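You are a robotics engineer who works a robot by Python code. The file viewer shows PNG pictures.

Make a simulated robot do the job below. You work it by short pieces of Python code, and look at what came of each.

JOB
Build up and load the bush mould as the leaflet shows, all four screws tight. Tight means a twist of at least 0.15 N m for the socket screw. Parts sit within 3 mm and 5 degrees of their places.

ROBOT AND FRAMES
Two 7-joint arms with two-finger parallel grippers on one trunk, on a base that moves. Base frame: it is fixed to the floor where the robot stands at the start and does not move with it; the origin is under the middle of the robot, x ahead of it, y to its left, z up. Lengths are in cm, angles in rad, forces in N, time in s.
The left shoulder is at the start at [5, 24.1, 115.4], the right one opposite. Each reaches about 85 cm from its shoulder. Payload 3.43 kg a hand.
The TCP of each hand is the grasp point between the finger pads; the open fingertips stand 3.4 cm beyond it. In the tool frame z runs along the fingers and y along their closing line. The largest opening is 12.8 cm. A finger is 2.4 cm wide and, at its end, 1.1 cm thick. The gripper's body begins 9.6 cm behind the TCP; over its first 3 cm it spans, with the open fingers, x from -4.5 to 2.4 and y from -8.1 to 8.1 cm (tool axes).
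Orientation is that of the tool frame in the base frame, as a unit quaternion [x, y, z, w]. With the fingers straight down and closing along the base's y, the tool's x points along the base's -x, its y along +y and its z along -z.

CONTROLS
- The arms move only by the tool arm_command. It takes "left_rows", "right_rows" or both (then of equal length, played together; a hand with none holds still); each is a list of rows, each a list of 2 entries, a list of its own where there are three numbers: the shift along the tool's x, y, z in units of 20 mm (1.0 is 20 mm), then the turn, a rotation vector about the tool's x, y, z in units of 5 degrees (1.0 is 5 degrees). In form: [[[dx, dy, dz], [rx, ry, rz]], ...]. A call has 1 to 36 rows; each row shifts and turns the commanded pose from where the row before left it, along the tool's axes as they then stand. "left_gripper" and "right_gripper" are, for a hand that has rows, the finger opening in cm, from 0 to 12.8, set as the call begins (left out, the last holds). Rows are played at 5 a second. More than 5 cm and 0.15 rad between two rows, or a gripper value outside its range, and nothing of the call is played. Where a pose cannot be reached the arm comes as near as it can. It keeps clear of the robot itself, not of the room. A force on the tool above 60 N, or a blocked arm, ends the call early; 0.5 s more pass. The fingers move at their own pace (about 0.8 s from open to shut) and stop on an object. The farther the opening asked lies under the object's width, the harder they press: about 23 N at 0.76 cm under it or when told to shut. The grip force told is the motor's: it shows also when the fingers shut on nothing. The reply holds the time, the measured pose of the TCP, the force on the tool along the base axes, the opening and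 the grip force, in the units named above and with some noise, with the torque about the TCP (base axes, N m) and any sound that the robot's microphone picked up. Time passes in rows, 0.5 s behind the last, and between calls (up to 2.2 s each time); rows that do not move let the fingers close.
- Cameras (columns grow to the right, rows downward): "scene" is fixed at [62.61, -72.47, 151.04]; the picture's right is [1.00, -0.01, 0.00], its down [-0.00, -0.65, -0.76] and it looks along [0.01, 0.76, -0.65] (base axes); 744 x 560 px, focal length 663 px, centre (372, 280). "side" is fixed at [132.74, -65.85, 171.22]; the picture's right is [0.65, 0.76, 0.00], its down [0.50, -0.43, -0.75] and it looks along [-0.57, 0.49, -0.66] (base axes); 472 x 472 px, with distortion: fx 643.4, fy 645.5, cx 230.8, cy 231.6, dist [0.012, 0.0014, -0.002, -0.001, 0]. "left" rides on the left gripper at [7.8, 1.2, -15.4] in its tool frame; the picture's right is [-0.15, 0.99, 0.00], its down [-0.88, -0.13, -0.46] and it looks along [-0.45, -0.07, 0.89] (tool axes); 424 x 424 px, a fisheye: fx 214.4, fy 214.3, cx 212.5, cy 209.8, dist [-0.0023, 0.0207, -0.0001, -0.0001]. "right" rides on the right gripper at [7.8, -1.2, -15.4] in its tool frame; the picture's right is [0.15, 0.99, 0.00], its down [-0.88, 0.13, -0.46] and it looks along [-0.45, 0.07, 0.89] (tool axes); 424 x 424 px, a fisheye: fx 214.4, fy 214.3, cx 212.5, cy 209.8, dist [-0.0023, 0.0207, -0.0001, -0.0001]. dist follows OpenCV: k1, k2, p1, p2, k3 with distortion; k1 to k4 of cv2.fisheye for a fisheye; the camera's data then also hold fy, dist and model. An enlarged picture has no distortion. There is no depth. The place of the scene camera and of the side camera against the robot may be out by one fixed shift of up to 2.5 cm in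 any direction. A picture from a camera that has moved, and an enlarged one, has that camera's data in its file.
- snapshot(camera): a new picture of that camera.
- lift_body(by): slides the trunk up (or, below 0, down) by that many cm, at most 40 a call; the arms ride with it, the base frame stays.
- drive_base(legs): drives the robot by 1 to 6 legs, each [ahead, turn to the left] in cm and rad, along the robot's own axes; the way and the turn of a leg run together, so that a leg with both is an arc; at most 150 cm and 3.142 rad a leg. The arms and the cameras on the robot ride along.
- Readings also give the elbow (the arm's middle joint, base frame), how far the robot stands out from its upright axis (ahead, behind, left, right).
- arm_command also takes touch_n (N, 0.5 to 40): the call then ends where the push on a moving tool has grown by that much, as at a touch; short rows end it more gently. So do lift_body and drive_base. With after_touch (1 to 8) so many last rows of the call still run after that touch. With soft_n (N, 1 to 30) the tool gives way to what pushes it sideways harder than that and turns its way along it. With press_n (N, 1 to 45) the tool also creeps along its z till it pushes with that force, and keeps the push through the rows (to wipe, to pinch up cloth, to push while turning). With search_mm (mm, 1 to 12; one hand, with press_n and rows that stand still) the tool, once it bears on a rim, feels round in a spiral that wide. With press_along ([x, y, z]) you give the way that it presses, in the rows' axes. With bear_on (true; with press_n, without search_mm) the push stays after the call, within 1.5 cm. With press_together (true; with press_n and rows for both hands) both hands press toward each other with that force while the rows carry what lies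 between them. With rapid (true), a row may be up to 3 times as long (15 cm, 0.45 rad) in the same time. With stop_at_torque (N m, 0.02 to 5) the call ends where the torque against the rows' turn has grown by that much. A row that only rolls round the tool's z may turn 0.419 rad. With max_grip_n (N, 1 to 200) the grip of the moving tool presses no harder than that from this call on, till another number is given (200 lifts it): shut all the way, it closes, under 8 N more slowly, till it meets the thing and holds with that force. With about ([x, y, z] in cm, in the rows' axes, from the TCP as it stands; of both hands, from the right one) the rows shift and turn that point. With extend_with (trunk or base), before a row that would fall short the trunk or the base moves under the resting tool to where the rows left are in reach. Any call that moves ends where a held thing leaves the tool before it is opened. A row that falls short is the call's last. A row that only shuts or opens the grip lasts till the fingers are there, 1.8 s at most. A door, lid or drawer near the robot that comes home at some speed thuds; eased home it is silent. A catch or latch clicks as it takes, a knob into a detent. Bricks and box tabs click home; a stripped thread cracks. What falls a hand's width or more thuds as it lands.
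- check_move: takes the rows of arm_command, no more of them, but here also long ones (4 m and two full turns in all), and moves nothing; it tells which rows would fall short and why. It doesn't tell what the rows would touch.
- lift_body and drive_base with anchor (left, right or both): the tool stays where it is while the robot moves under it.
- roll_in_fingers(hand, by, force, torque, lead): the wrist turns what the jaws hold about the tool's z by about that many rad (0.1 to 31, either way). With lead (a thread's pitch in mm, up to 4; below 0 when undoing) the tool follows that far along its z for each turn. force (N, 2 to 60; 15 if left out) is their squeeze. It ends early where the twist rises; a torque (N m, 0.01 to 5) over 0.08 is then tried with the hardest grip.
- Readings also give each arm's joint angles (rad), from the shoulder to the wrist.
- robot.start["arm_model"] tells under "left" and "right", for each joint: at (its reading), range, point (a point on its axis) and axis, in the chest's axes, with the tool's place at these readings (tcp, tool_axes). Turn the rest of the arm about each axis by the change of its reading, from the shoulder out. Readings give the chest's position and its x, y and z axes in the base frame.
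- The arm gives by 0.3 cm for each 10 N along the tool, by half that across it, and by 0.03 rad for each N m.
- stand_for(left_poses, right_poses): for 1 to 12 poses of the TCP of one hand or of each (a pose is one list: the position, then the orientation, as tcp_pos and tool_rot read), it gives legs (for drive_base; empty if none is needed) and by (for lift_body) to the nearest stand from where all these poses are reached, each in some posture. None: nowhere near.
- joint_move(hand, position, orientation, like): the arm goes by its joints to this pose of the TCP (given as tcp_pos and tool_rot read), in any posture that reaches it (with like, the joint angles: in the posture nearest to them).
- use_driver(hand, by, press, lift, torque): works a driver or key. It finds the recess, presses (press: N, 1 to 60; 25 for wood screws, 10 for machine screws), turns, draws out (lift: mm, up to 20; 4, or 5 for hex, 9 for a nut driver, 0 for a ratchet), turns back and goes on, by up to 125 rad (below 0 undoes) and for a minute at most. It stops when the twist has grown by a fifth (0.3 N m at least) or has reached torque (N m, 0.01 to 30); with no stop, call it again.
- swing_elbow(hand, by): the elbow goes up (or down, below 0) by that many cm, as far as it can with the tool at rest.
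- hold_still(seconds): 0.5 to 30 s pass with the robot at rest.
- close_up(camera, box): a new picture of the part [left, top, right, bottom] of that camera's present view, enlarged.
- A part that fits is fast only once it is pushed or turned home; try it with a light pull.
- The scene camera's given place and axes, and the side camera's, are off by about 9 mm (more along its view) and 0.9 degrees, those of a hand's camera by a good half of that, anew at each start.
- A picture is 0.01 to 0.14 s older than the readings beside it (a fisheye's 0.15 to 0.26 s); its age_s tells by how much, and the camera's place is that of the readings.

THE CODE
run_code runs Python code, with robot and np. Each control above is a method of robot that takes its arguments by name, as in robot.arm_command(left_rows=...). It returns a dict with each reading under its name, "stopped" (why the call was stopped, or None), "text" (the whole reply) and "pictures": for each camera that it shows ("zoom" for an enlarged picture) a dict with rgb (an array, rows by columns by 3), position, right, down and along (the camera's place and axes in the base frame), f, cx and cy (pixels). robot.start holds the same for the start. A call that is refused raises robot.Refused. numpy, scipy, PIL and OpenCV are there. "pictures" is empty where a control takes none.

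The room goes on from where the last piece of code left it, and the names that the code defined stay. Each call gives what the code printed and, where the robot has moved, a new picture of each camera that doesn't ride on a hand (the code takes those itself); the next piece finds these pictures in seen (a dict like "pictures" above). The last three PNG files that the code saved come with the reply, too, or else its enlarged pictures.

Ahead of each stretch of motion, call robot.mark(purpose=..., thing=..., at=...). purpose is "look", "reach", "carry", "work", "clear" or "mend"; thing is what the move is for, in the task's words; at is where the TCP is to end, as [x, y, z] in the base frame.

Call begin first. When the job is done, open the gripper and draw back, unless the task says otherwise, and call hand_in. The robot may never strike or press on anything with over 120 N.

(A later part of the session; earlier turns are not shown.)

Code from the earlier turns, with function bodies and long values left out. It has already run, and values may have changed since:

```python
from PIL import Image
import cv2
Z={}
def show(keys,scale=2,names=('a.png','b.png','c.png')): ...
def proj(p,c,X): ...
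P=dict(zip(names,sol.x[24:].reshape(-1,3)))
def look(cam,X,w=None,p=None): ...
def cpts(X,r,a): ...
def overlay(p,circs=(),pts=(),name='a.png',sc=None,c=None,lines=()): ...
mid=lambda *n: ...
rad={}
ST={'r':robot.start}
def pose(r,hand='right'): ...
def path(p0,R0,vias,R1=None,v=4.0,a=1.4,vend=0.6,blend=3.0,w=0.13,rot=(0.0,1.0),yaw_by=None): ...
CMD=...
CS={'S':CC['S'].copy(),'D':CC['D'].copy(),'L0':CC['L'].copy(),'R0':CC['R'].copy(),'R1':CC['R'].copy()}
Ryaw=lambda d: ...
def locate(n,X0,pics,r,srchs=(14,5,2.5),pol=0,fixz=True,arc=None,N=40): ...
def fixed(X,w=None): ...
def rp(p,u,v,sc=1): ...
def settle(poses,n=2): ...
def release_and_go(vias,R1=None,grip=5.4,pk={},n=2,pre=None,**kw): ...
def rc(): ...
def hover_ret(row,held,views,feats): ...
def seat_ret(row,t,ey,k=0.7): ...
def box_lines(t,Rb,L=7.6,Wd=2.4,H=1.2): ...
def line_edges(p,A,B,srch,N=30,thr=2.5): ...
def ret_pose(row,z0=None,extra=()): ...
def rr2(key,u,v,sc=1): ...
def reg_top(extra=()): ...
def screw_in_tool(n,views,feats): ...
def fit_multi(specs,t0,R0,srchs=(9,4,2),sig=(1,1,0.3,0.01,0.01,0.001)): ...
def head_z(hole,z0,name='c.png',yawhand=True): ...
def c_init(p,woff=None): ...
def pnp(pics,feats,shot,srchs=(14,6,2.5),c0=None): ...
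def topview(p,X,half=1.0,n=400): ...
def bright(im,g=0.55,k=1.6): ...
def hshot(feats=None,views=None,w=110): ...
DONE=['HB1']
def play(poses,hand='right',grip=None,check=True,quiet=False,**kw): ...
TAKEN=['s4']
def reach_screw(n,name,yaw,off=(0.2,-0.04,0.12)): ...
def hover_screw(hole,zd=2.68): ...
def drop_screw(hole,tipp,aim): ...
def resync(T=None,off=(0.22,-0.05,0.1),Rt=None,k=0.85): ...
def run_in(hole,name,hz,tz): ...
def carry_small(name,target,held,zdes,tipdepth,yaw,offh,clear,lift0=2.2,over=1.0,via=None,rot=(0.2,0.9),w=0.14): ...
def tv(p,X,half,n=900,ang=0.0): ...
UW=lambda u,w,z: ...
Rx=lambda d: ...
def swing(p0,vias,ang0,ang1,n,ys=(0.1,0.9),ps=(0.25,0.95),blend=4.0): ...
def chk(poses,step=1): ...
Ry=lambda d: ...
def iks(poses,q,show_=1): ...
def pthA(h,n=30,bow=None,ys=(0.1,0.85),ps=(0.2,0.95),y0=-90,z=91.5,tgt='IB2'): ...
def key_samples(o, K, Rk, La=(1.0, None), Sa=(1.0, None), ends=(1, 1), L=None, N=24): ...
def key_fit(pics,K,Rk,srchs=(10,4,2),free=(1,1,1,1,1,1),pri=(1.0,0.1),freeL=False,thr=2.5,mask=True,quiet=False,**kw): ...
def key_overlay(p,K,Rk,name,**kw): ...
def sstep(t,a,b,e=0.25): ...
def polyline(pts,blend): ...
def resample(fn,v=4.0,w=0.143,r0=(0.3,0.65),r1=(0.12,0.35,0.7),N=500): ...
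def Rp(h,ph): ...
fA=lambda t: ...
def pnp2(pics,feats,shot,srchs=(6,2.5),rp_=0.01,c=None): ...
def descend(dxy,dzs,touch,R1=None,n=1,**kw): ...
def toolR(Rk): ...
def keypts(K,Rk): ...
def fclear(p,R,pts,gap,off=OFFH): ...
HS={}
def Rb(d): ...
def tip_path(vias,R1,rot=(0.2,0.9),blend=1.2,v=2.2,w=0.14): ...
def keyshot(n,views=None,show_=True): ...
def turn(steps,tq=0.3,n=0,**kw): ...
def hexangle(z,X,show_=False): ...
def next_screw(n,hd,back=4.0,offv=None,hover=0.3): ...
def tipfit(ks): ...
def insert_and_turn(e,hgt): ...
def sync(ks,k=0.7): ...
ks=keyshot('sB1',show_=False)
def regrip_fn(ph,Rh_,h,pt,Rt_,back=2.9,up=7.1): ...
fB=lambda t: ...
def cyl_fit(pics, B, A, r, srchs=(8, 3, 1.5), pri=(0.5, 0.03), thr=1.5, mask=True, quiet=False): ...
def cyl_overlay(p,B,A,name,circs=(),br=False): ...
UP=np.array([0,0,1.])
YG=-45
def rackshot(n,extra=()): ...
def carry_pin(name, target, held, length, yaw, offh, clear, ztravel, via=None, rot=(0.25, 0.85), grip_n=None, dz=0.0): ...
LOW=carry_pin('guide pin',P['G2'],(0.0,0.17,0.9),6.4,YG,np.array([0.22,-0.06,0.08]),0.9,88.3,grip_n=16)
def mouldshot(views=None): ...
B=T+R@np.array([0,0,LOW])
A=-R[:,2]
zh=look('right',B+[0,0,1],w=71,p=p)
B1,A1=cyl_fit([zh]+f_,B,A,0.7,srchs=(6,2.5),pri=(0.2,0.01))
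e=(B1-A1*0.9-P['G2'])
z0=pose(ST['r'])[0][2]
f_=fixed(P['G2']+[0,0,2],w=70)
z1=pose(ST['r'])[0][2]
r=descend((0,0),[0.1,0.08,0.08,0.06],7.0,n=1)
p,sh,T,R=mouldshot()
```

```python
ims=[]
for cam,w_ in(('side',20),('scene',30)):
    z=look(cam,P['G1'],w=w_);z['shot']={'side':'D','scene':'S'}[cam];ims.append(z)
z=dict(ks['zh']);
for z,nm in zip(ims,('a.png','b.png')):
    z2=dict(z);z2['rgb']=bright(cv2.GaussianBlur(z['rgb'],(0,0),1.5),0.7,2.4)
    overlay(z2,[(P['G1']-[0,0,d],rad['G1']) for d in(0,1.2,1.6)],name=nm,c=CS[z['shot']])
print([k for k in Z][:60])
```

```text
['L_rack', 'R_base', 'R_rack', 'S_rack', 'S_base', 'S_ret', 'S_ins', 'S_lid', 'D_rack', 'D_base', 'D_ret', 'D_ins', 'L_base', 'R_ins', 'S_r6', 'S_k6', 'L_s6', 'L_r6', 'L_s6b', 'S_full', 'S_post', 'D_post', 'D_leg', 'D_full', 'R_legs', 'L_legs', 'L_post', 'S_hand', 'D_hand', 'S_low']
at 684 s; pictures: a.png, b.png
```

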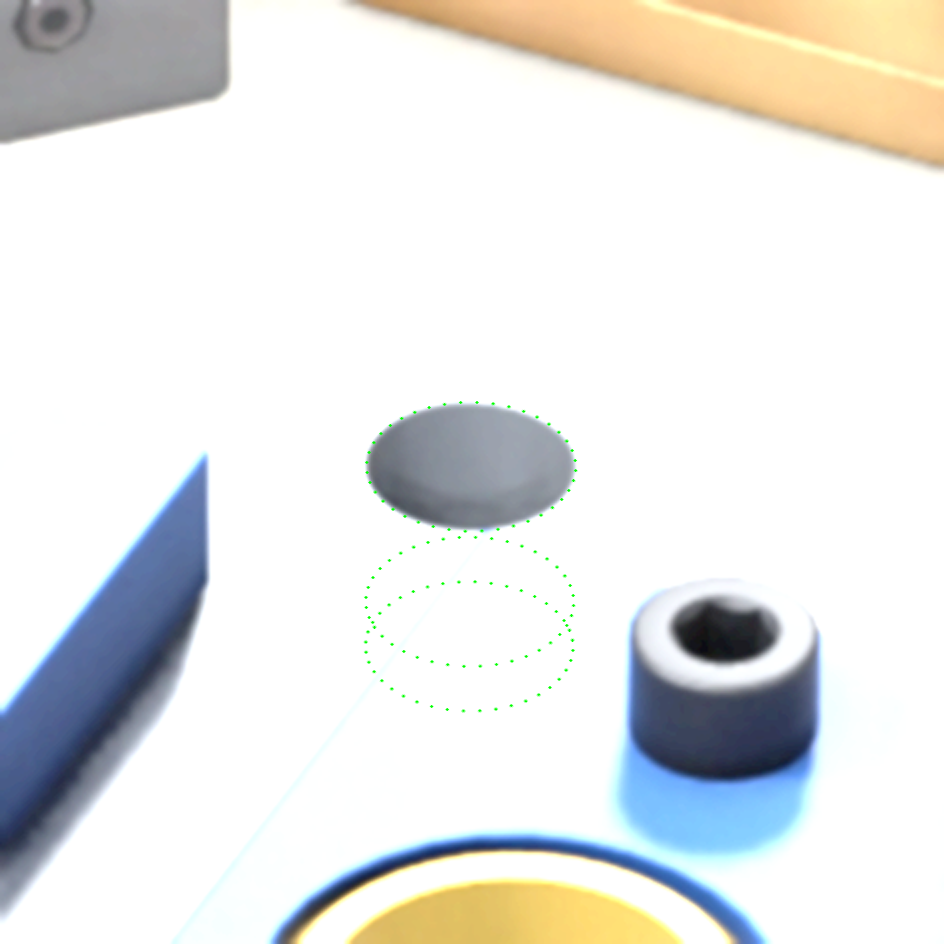

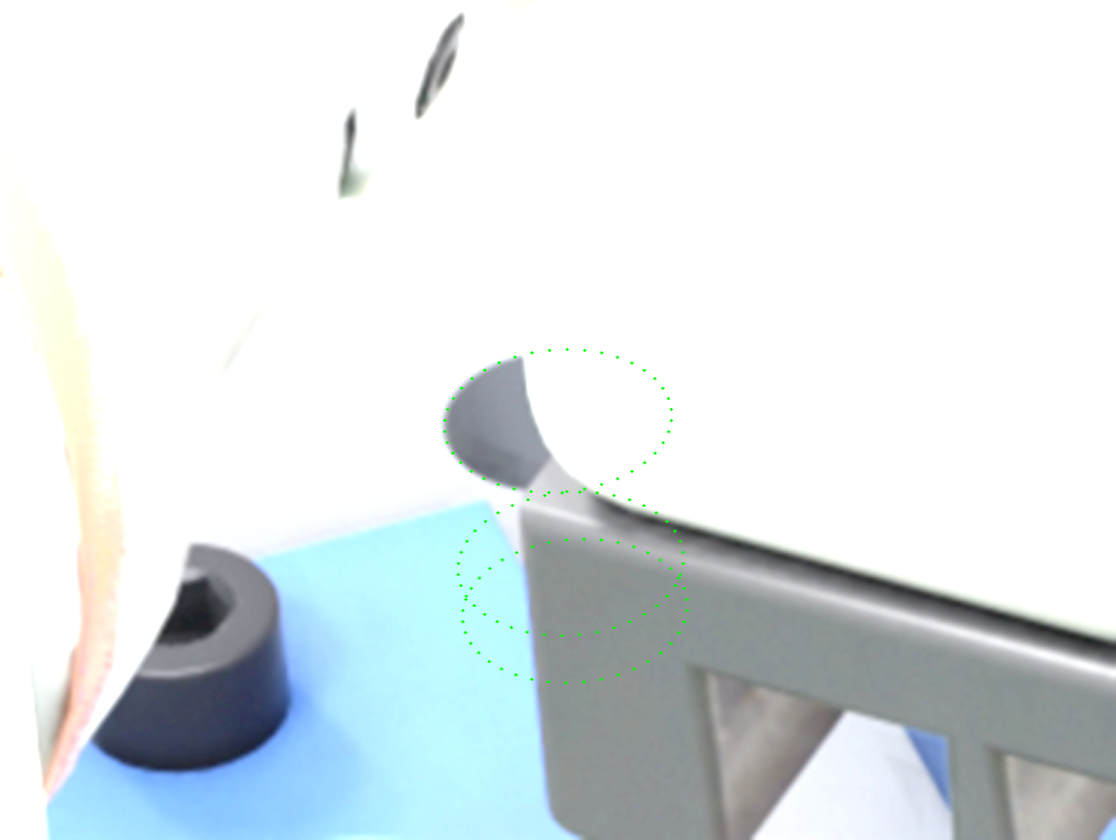

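```python
OFFR=np.array([0.24,-0.03,0.1])
gp=P['g1']+[-0.02,-0.04,3.4-2.5]-OFFR
p0=CMD['right'][0]
robot.mark(purpose='reach',thing='guide pin',at=list(map(float,gp)))
r=release_and_go([np.r_[p0[:2],96.6],np.r_[gp[:2],95.0],gp],Ryaw(YG),grip=2.8,pk=dict(blend=[1.6,2.0],vend=0.4));print(rc())
p,sh,T,R=rackshot('g1');print(T,T-CMD['right'][0],np.degrees(R[:2,2]),'pin in tool',R.T@(P['g1']-T))
zh=look('right',P['g1']-[0,0,2.5],w=90,p=p);zh['shot']=sh;zh['rng']=[(-5,-0.6,0.69)]
f_=fixed(P['g1']-[0,0,2.5],w=70)
for z in f_: z['rng']=[(-4.8,-3.6,0.69)]
B1,A1=cyl_fit([zh],P['g1'],UP,0.7,pri=(0.1,0.01));print('pin in tool',R.T@(B1-T))
cyl_overlay(zh,B1,A1,'a.png',[(B1,0.45)])
z=look('right',P['G1'],w=36,p=p);z['shot']=sh;z2=dict(z);z2['rgb']=bright(cv2.GaussianBlur(z['rgb'],(0,0),1.0),0.7,1.6)
overlay(z2,[(P['G1']-[0,0,d],rad['G1']) for d in(0,1.2,1.6)],name='b.png',c=CS[sh])
z=HS['sB2'];z2=dict(z);z2['rgb']=bright(z['rgb'],0.7,1.3);overlay(z2,[(P['G2']-[0,0,d],rad['G2']) for d in(0,1.2,1.6)],name='c.png',c=CS[z['shot']])
```

```text
t 688.5 stop None pos [47.92 29.56 89.94] yaw -22.26 tilt [0.07 0.34] F [0.8, -0.5, 0.6] T [-0.01, 0.01, 0.02] gap 2.84 0.0
   q [1.499, 0.271, -1.532, 1.543, -1.644, 1.583, 2.313] elbow [56.15, 0.55, 113.02] chest [9.67, 3.45, 115.29]
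[-0.094  0.146  0.03 ]
pnp R72 [ 0.038 -0.071 -0.095] [0.289 0.971 0.514] n 328 inl 0.99 med 0.12
[48.227 29.374 89.963] [ 0.213 -0.041  0.054] [0.144 0.198] pin in tool [ 0.023 -0.061  0.854]
cyl d [ 0.099 -0.085] lean [-0.08  0.  ] [(22, 1.0, -0.04)]
pin in tool [ 0.147 -0.02   0.854]
at 689 s; pictures: scene, side, a.png, b.png, c.png
```

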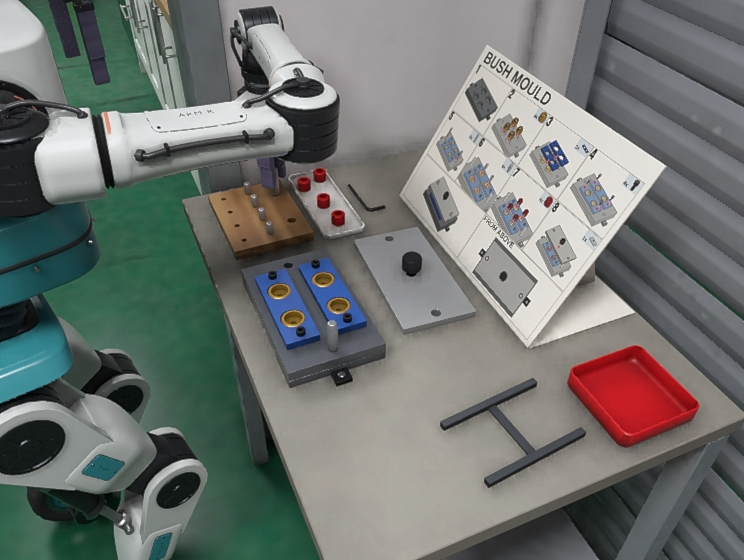

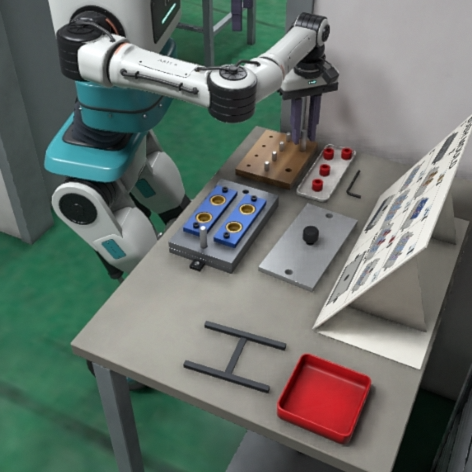

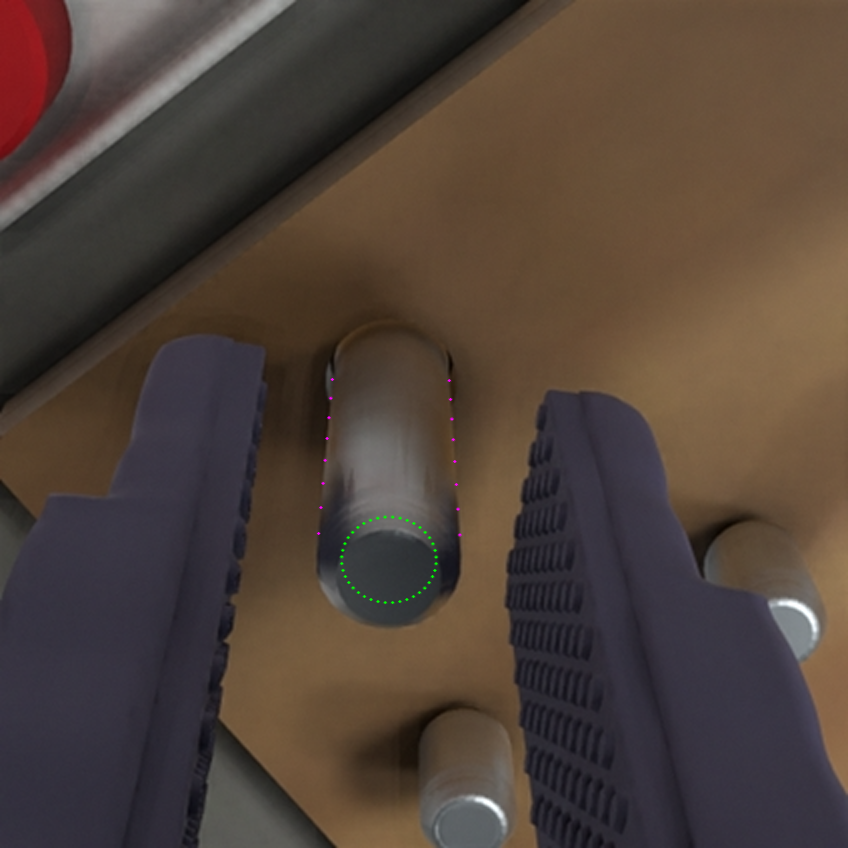

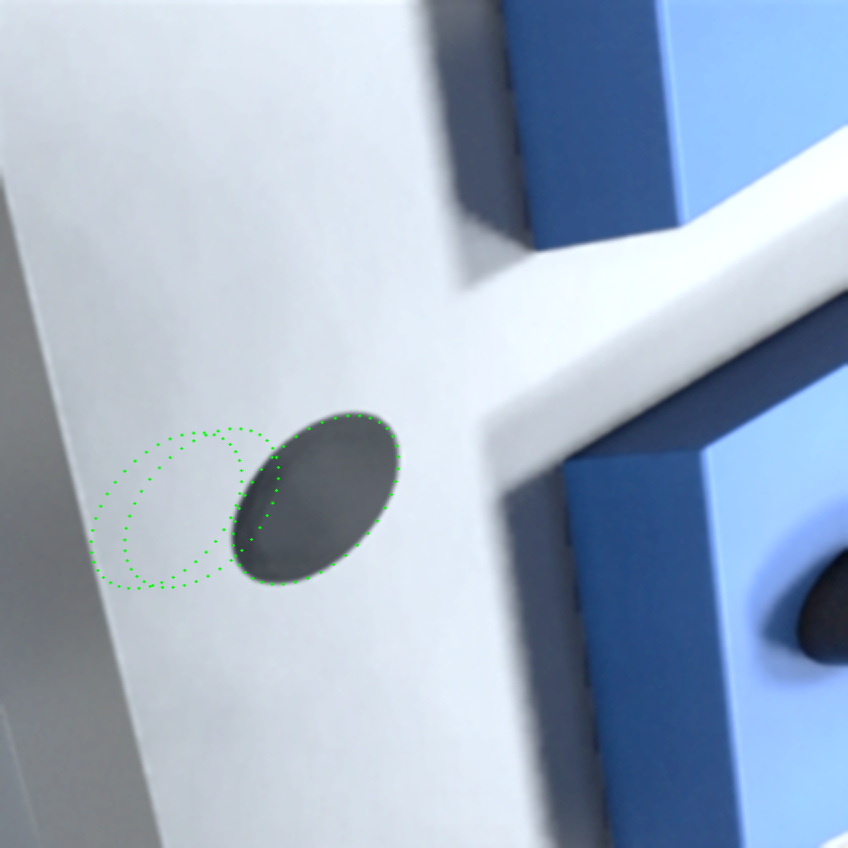

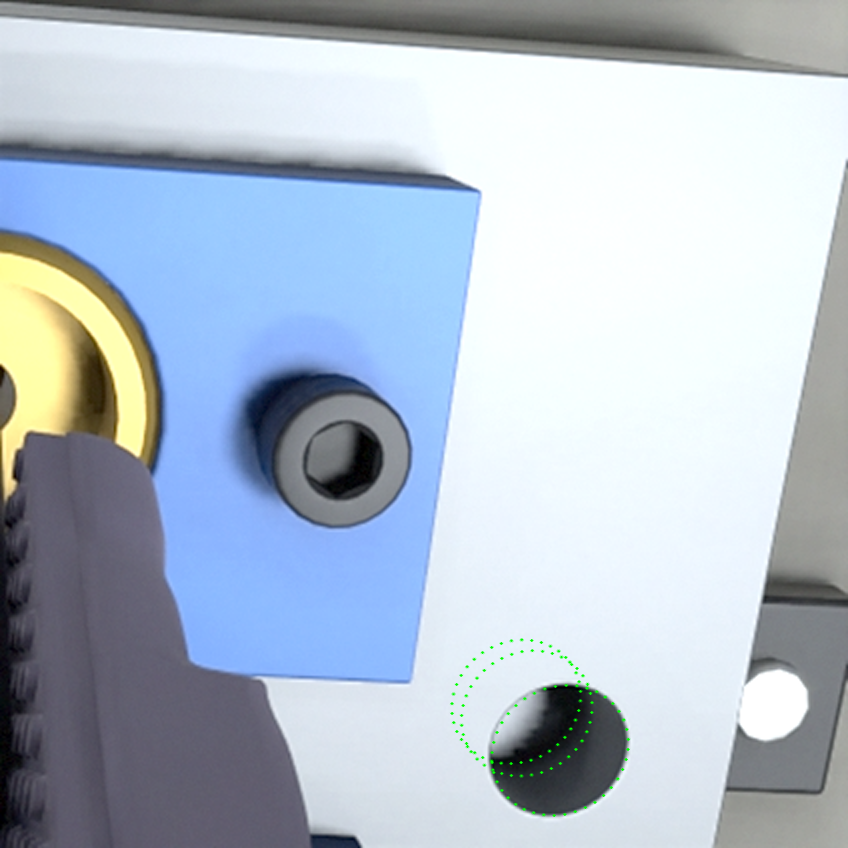

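```python
z=HS['sB2'];q=proj(z,CS[z['shot']],P['G2'])[0].astype(int);crop=z['rgb'][q[1]-70:q[1]+50,q[0]-70:q[0]+50]
big=cv2.resize(bright(crop,0.6,2.2),None,fx=6,fy=6,interpolation=cv2.INTER_CUBIC).copy()
for d,col in((1.2,(0,255,0)),(1.6,(255,0,255))):
    for u_ in (proj(z,CS[z['shot']],cpts(P['G2']-[0,0,d],rad['G2'],np.linspace(0,6.28,30)))-(q-70))*6: cv2.circle(big,(int(u_[0]),int(u_[1])),2,col,-1)
Image.fromarray(big).save('c.png')
LOW=carry_pin('guide pin',P['G1'],(0.03,-0.03,0.86),7.0,YG,np.array([0.12,-0.08,0.08]),0.45,87.6)
DONE.append('G1')
p,sh,T,R=mouldshot();print(T,T-CMD['right'][0],np.degrees(R[:2,2]))
B=T+R@np.array([0,0,LOW]);A=-R[:,2];print('bottom by tool',B-P['G1'])
zh=look('right',B+[0,0,1],w=71,p=p);zh['shot']=sh;zs=look('side',B+[0,0,1],w=50);zs['shot']='D'
zh['rng']=[(0.6,2.6,0.69)];zs['rng']=[(0.6,3.2,0.69)]
B1,A1=cyl_fit([zh,zs],B,A,0.7,srchs=(6,2.5),pri=(0.1,0.005));e=B1-P['G1'];print(e)
for z,nm in zip([zh,zs],('a.png','b.png')): cyl_overlay(z,B1,A1,nm,[(P['G1'],rad['G1']),(B1,0.45)])
```

```text
t 692.4 stop None pos [52.14  7.74 93.22] yaw -22.26 tilt [0.07 0.34] F [0.0, 0.5, -1.1] T [-0.02, 0.0, -0.01] gap 1.31 14.2
   q [1.524, 1.007, -1.452, 2.197, -1.548, 1.646, 2.231] elbow [58.2, -21.45, 114.14] chest [9.67, 3.34, 115.16]
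13 [-0.093  0.008 -0.043]
pnp R73 [ 0.047 -0.185 -0.119] [-5.134  0.167 -0.148] n 249 inl 1.0 med 0.14
[52.333  7.617 93.29 ] [ 0.1   -0.115  0.026] [-0.193  0.252]
bottom by tool [-0.047 -0.     0.396]
cyl d [0.012 0.012] lean [ 0.21 -0.34] [(10, 0.9, 0.1), (21, 0.86, 0.42)]
[-0.035  0.012  0.396]
at 692 s; pictures: scene, side, c.png, a.png, b.png
```

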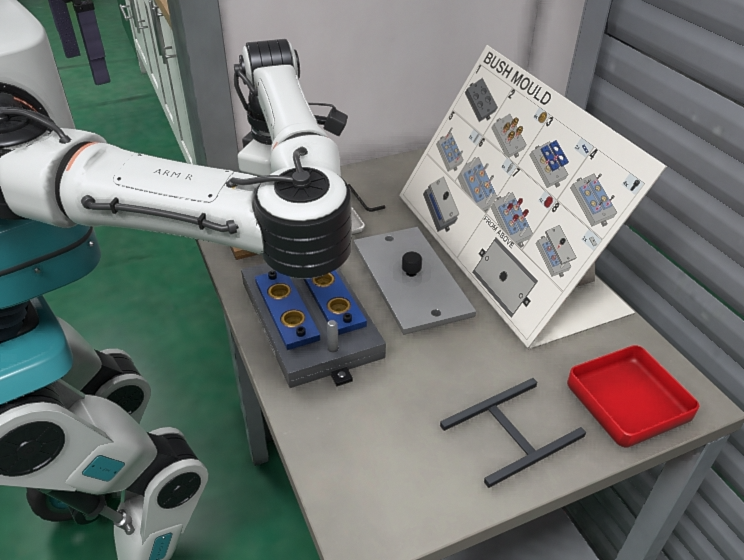

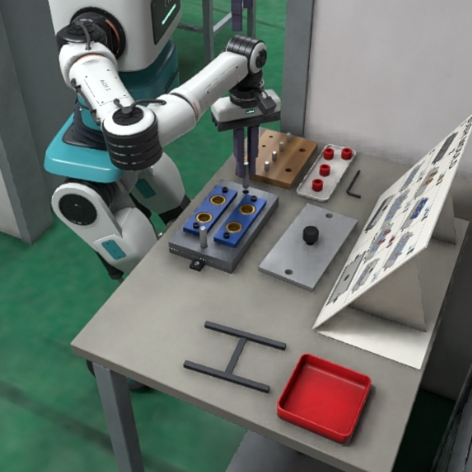

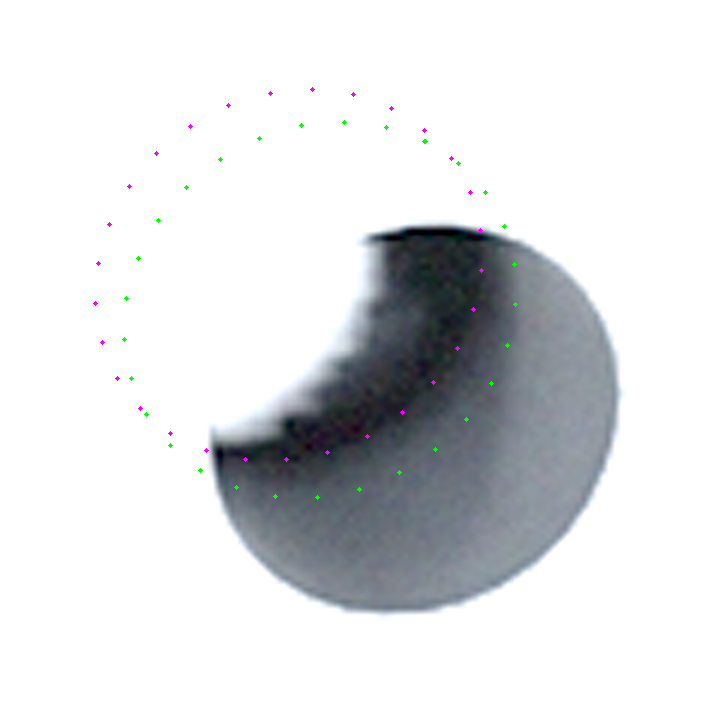

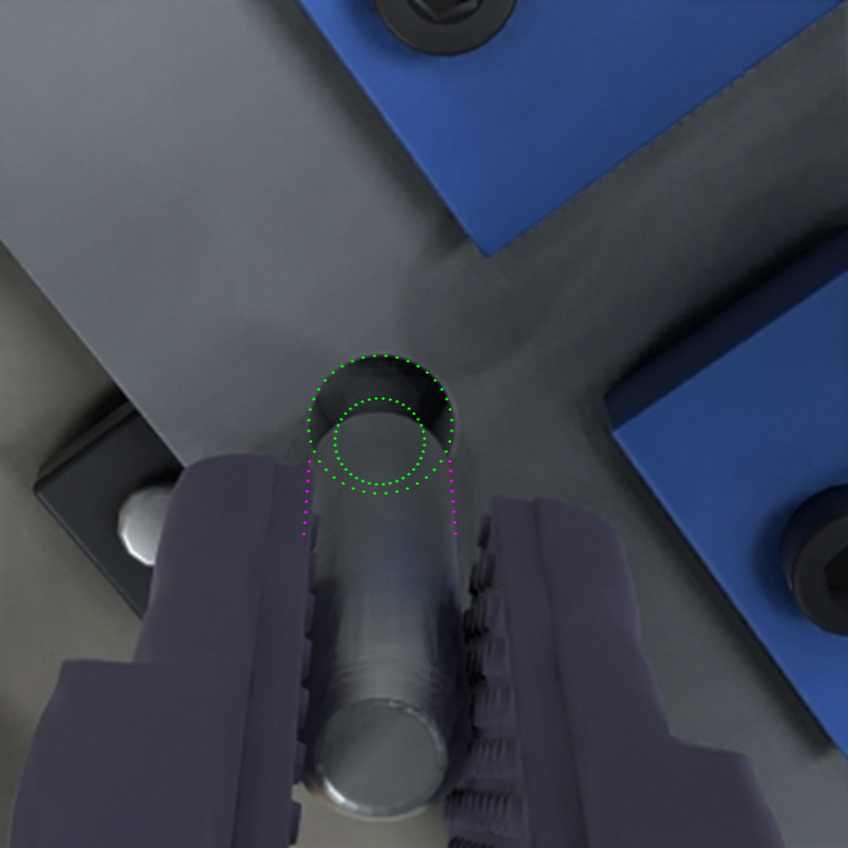

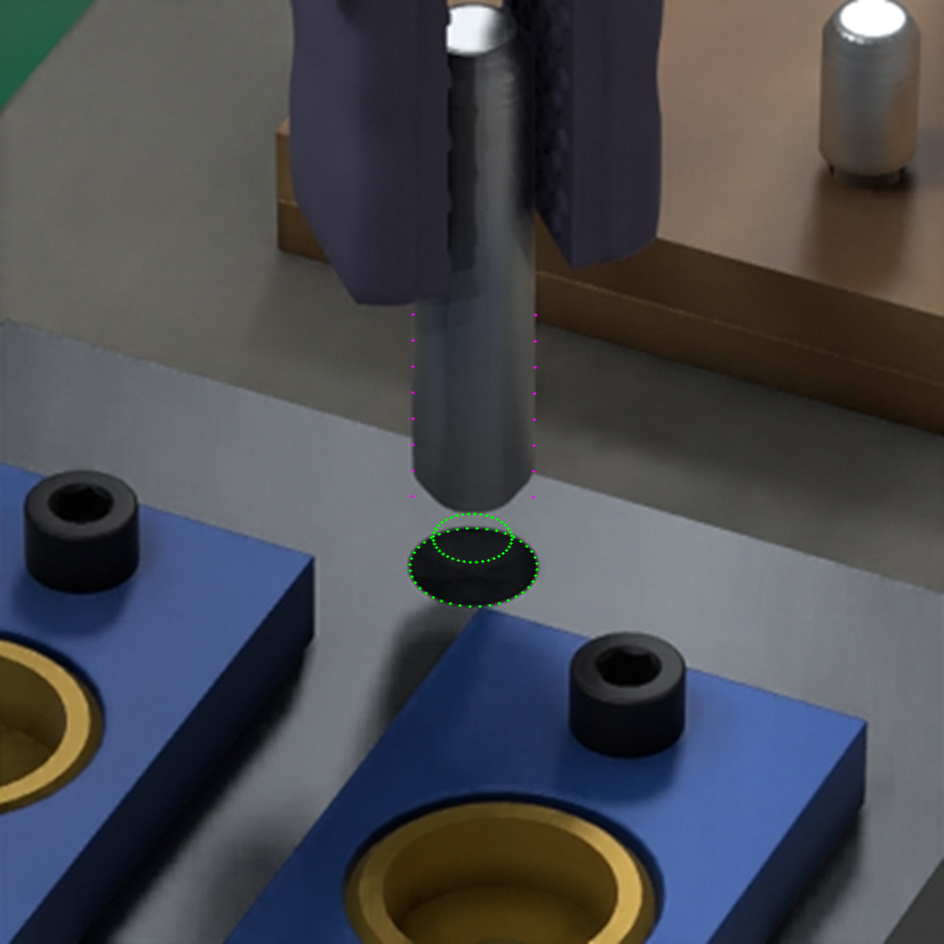

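```python
def axis_z(p,u,v,B,A=UP,sc=1):
    o,d=rp(p,u,v,sc);M=np.c_[d,-A];t=np.linalg.lstsq(M,B-o,rcond=None)[0];return (B+A*t[1])[2]
print('held pin: top',axis_z(zs,468,28,B1,A1,2))
for zz in(86.0,86.1,86.2): print(zz,proj(zs,CS['D'],cpts(np.r_[B1[:2],zz],0.45,np.linspace(0,6.28,60)))[:,1].max()*2)
f_=fixed(P['G2']+[0,0,3],w=60)
for z in f_: z['rng']=[(0.5,4.3,0.69)]
Bg,Ag=cyl_fit(f_,P['G2'],UP,0.7,pri=(0.1,0.03))
for z,nm in zip(f_,('a.png','b.png')): cyl_overlay(z,Bg,Ag,nm,[(Bg+Ag*h_,0.45) for h_ in(4.75,)])
print(Bg+Ag*4.75)
```

```text
held pin: top 92.5864185749504
86.0 522.6773421420254
86.1 515.7211788122124
86.2 508.75833879697564
cyl d [-0.02  -0.003] lean [ 0.12 -0.15] [(18, 0.83, -0.5), (24, 1.0, -0.4)]
[ 59.808 -10.053  89.783]
at 692 s; pictures: a.png, b.png
```

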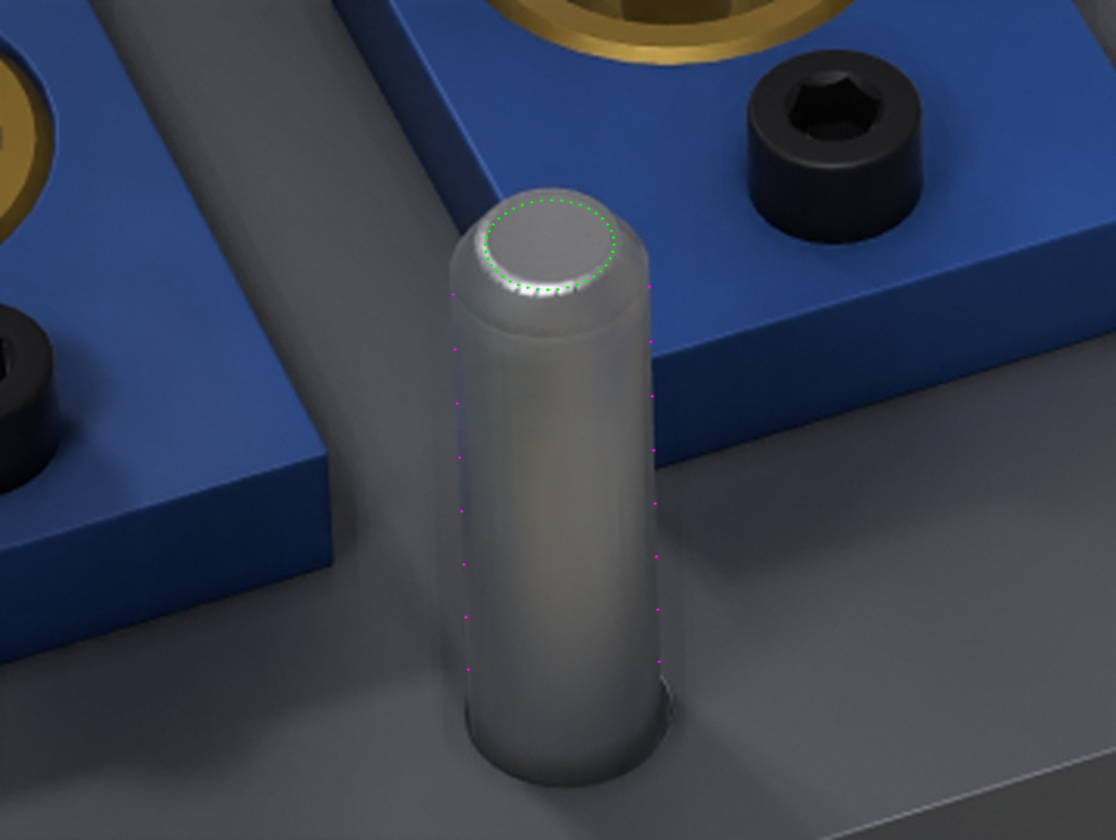

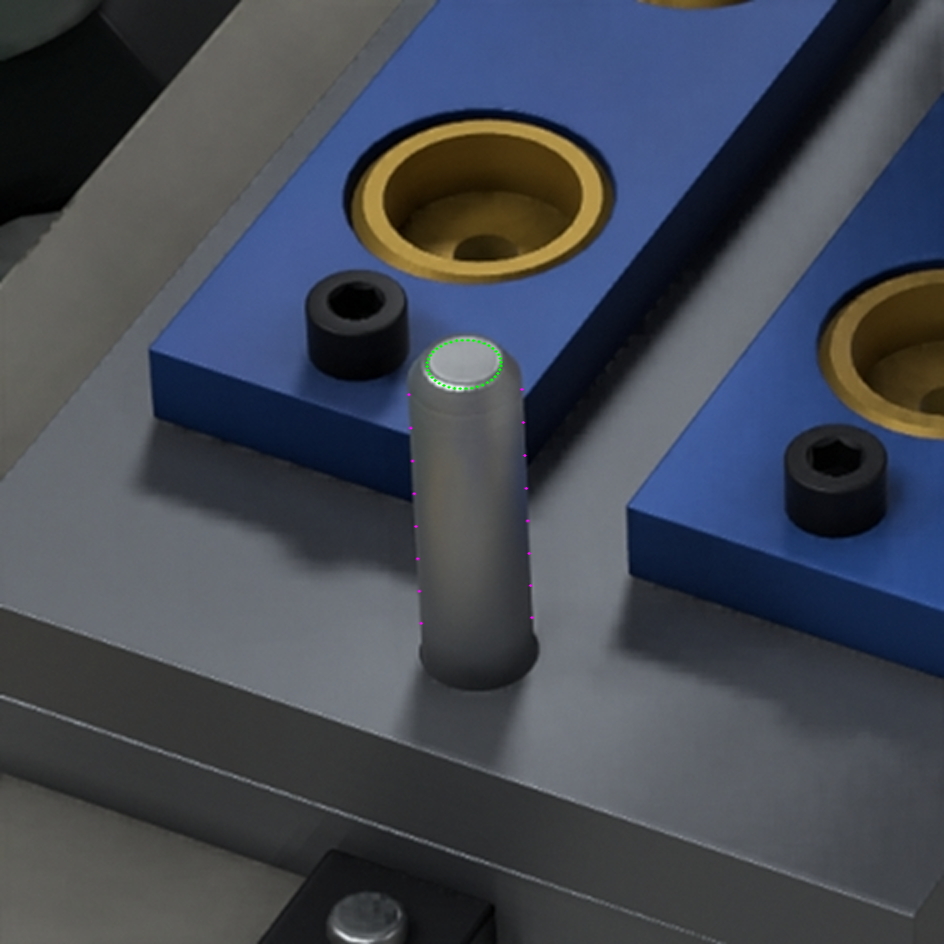

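```python
z0=pose(ST['r'])[0][2]
r=descend(-e[:2],[0.35,0.45,0.3,0.3,0.45,0.4,0.25,0.15,0.12,0.1,0.1],6.0)
print(z0-pose(r)[0][2],rc())
zs=look('side',P['G1']+[0,0,3],w=60);zs['shot']='D';zs['rng']=[(0.5,2.3,0.7)]
cyl_overlay(zs,P['G1'],UP,'a.png',[(P['G1']+[0,0,4.77],0.45)])
f_=fixed(mid('p2','p3'),w=80)
for z,nm in zip(f_,('b.png','c.png')): overlay(z,[(P[n],0.43) for n in('p1','p2','p3','p4')],name=nm,c=CS[z['shot']])
```

```text
t 695.0 stop None pos [52.11  7.81 90.59] yaw -22.26 tilt [0.29 0.29] F [-0.1, 0.7, 4.7] T [-0.07, -0.01, -0.01] gap 1.31 14.9
   q [1.466, 1.009, -1.484, 2.196, -1.621, 1.597, 2.225] elbow [58.03, -21.8, 113.36] chest [9.63, 3.33, 115.16]
2.6299999999999955 [-0.158  0.09   0.297]
at 695 s; pictures: scene, side, a.png, b.png, c.png
```

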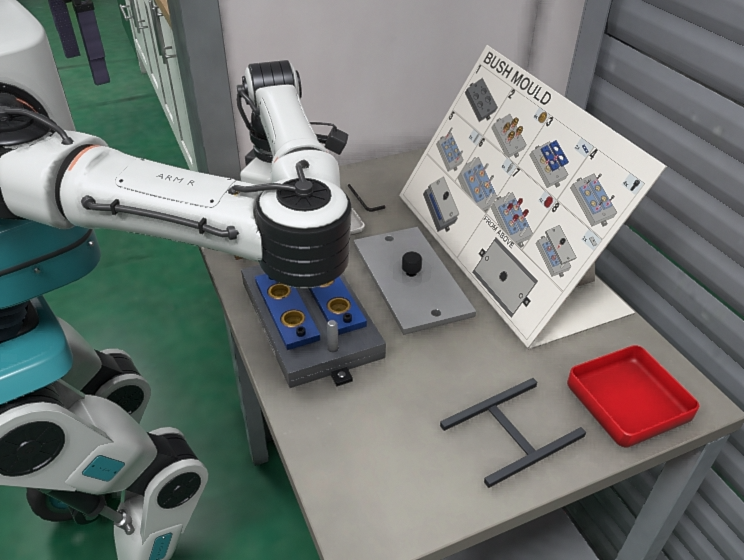

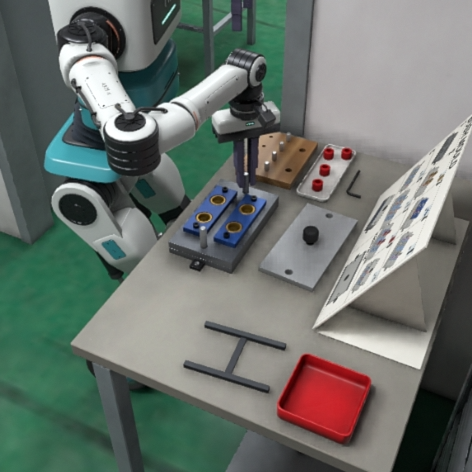

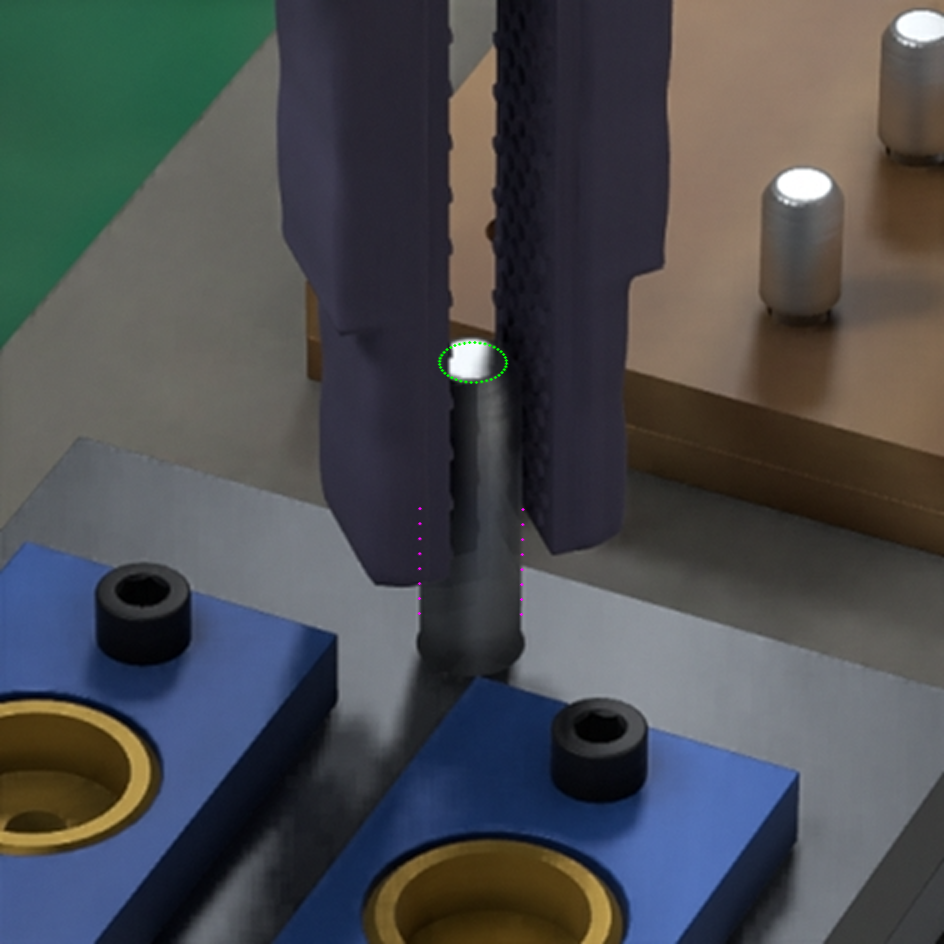

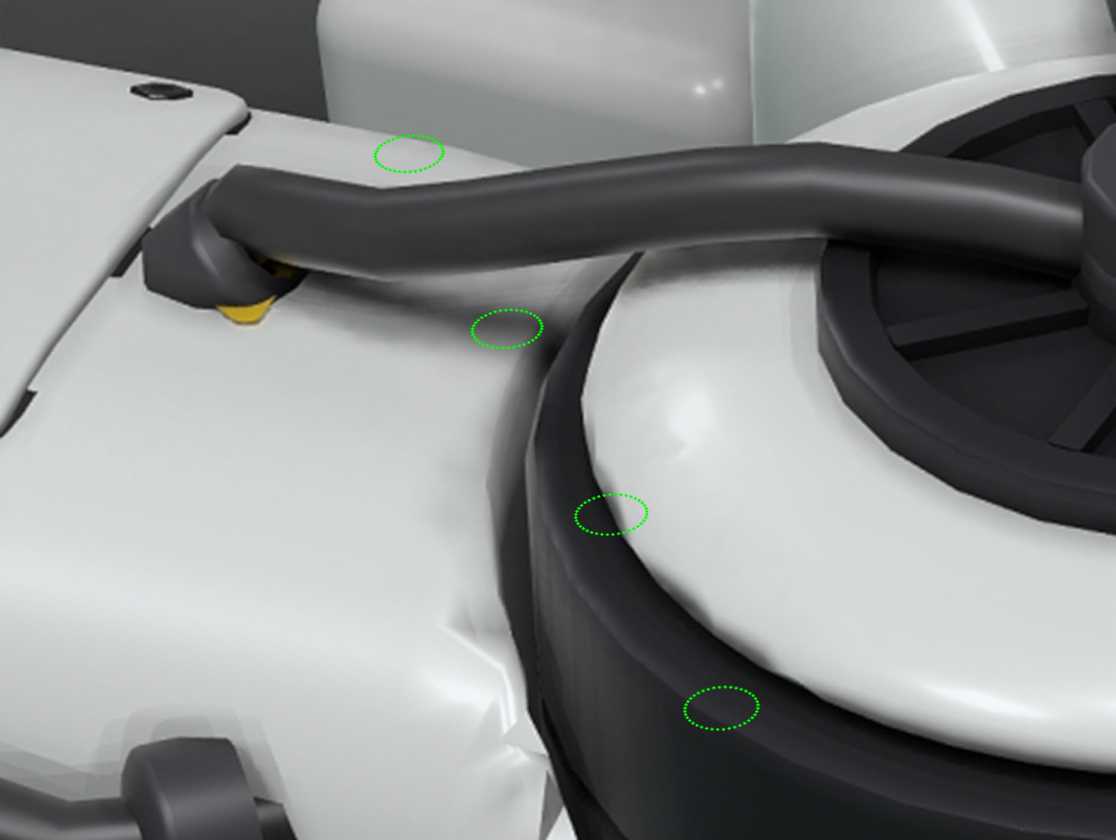

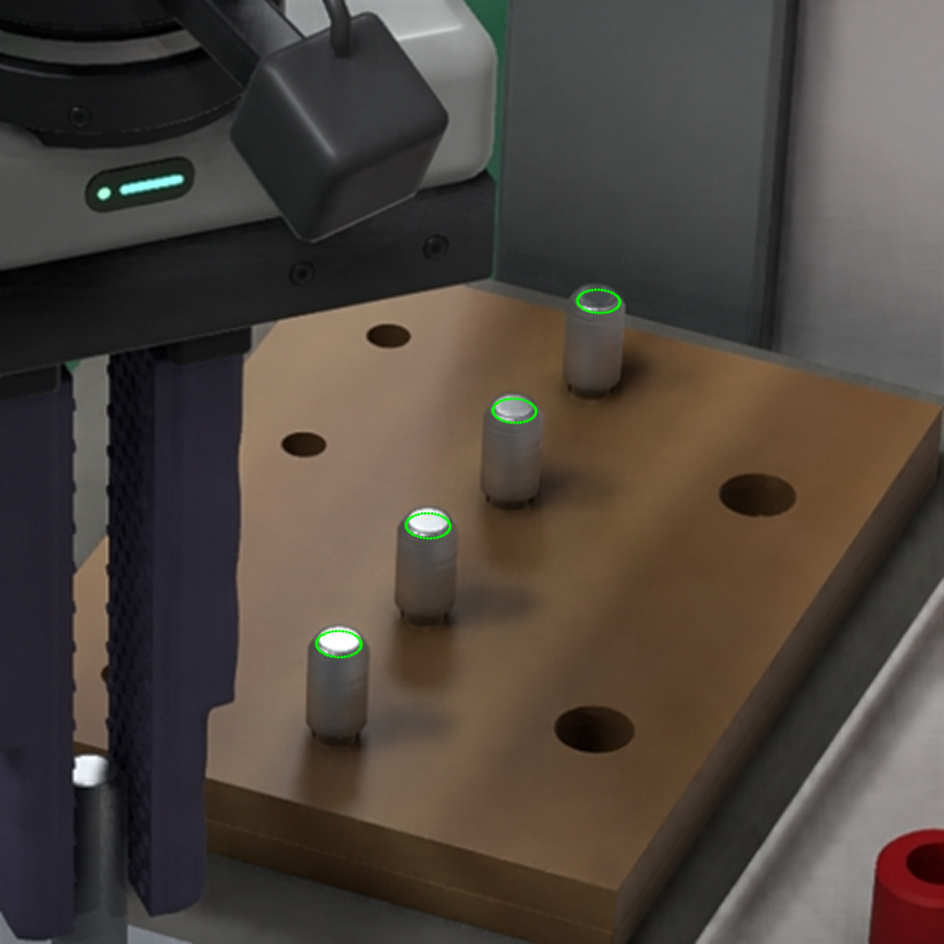

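```python
YC=-58;OFFR=np.array([0.2,-0.07,0.06]);GD=0.8
def reach_core(n,zup=94.6,gap=2.3,pre=None):
    gp=np.r_[P[n][:2],85.9+3.4-GD]-OFFR;p0=CMD['right'][0]
    robot.mark(purpose='reach',thing='core pin',at=list(map(float,gp)))
    r=release_and_go([np.r_[p0[:2],zup+0.6],np.r_[gp[:2],zup],gp],Ryaw(YC),grip=gap,pk=dict(blend=[1.4,3.0],rot=(0.25,0.8),vend=0.4),pre=pre);print(rc())
    return core_at_rack(n)
def core_at_rack(n):
    p,sh,T,R=hshot([k for k in('r1','r2','r3','r4','lH1','IA1','IB1') if k not in DONE and k not in TAKEN],[mid('r3','r4'),P['lH1'],mid('IA1','IB1')],w=110)
    zh=look('right',P[n]-[0,0,0.8],w=71,p=p);zh['shot']=sh;zs=look('side',P[n]-[0,0,0.8],w=40);zs['shot']='D'
    zh['rng']=[(-1.7,-0.3,0.62)];zs['rng']=[(-1.75,-1.1,0.62)]
    B,A=cyl_fit([zh],np.r_[P[n][:2],85.9],UP,0.62,pri=(0.03,0.002))
    held=R.T@(B-T);print('off',T-CMD['right'][0],'pin in tool',held,'by table',R.T@(P[n]-T))
    cyl_overlay(zh,B,A,'a.png',[(B,0.42)]);cyl_overlay(zs,B,A,'b.png',[(B,0.42)])
    return held
held=reach_core('p4',gap=2.4)
```

```text
t 698.0 stop None pos [48.24 17.66 88.49] yaw -35.28 tilt [0.25 0.4 ] F [0.4, -0.5, 0.2] T [0.0, 0.02, 0.03] gap 2.4 0.0
   q [1.457, 0.637, -1.539, 2.004, -1.677, 1.573, 2.632] elbow [59.01, -10.49, 112.14] chest [9.66, 3.33, 115.14]
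[-0.064  0.09   0.05 ]
pnp R74 [-0.053 -0.142 -0.101] [-0.015  0.565 -0.332] n 188 inl 0.97 med 0.09
cyl d [-0.206  0.104] lean [-0. -0.] [(22, 0.95, 0.1)]
off [ 0.156 -0.06   0.11 ] pin in tool [-0.186  0.04   2.65 ] by table [0.042 0.005 2.636]
at 698 s; pictures: scene, side, a.png, b.png
```

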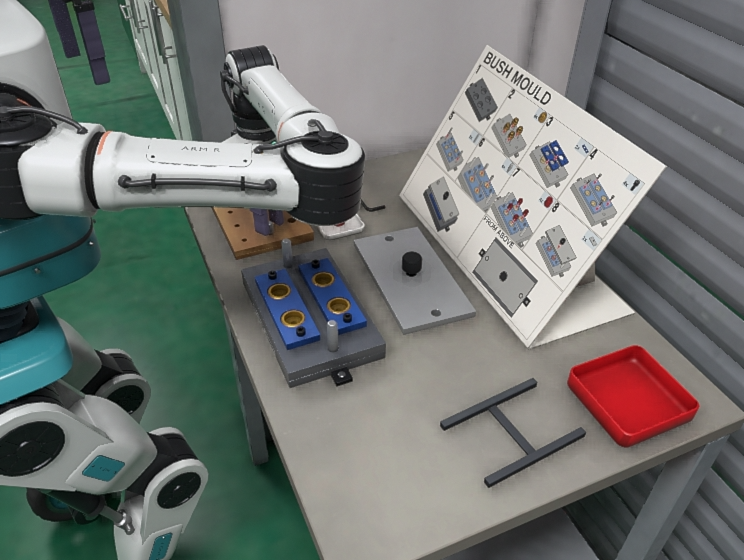

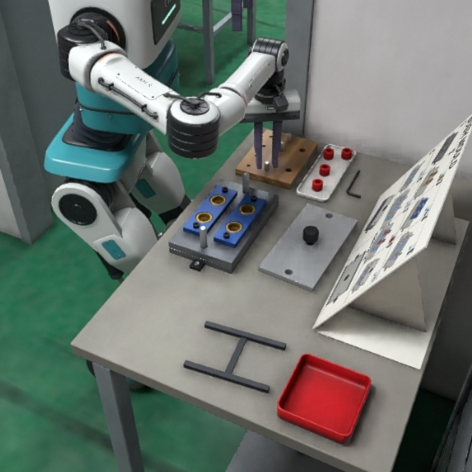

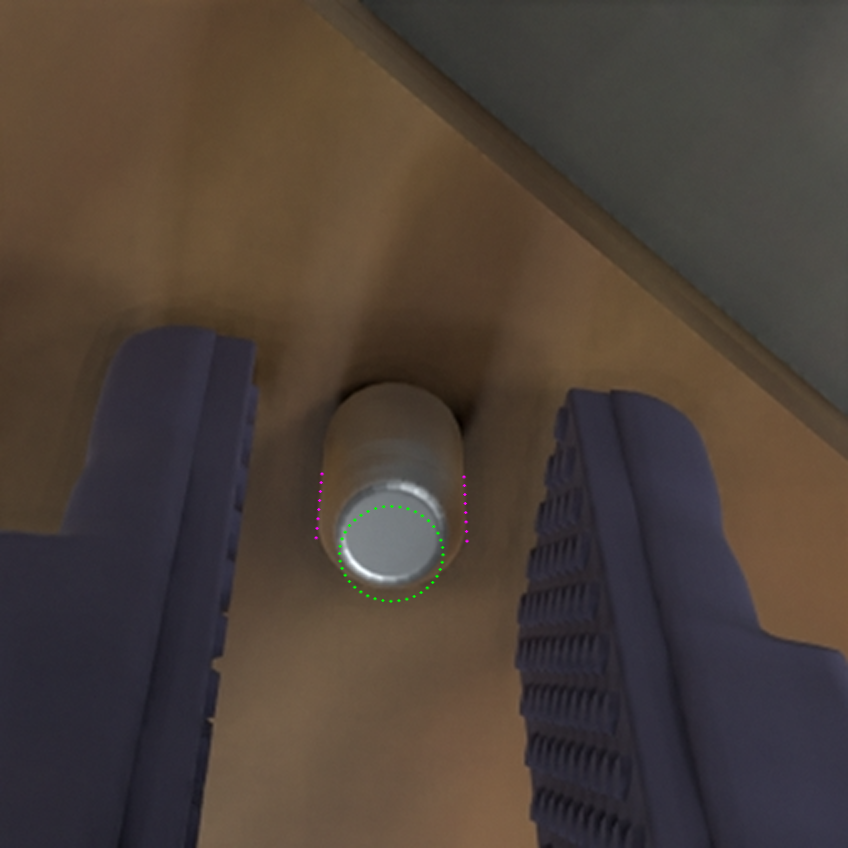

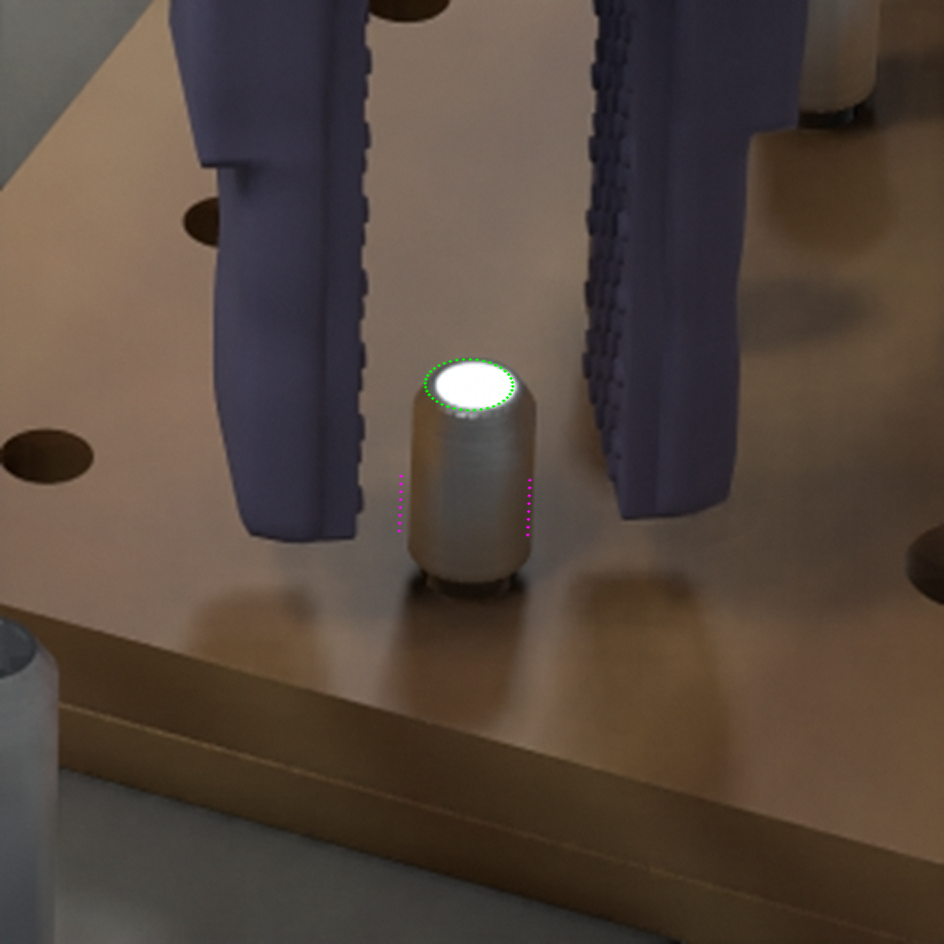

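```python
def tri2(rays):
    M=sum(np.eye(3)-np.outer(d,d)/(d@d) for o,d in rays);b=sum((np.eye(3)-np.outer(d,d)/(d@d))@o for o,d in rays);return np.linalg.solve(M,b)
def core_at_rack(n,z0=85.97):
    p,sh,T,R=hshot([k for k in('r1','r2','r3','r4','lH1','IA1','IB1') if k not in DONE and k not in TAKEN],[mid('r3','r4'),P['lH1'],mid('IA1','IB1')],w=110)
    zh=look('right',P[n]-[0,0,0.8],w=71,p=p);zh['shot']=sh;zs=look('side',P[n]-[0,0,0.8],w=40);zs['shot']='D'
    zh['rng']=[(-1.7,-0.3,0.62)];zs['rng']=[(-1.75,-0.4,0.62)]
    B=locate(n,np.r_[P[n][:2],z0],[zh],0.42,srchs=(8,4,2))
    held=R.T@(B-T);print('off',T-CMD['right'][0],'pin in tool',held,'by table',R.T@(P[n]-T))
    cyl_overlay(zh,B,UP,'a.png',[(B,0.42)]);cyl_overlay(zs,B,UP,'b.png',[(B,0.42)])
    return held,zh,zs,T,R
held,zh,zs,T,R=core_at_rack('p4')
X=tri2([rp(zh,391,534,2),rp(zs,474,385,2)]);print(X,R.T@(X-T))
```

```text
pnp R75 [-0.052 -0.142 -0.101] [-0.012  0.548 -0.353] n 188 inl 0.97 med 0.08
locate p4 [48.487 17.506 85.97 ] n 27 inl 0.74 med 0.58
off [ 0.156 -0.06   0.11 ] pin in tool [0.024 0.009 2.58 ] by table [0.042 0.004 2.636]
[48.503 17.489 86.051] [0.047 0.013 2.5  ]
at 698 s; pictures: a.png, b.png
```

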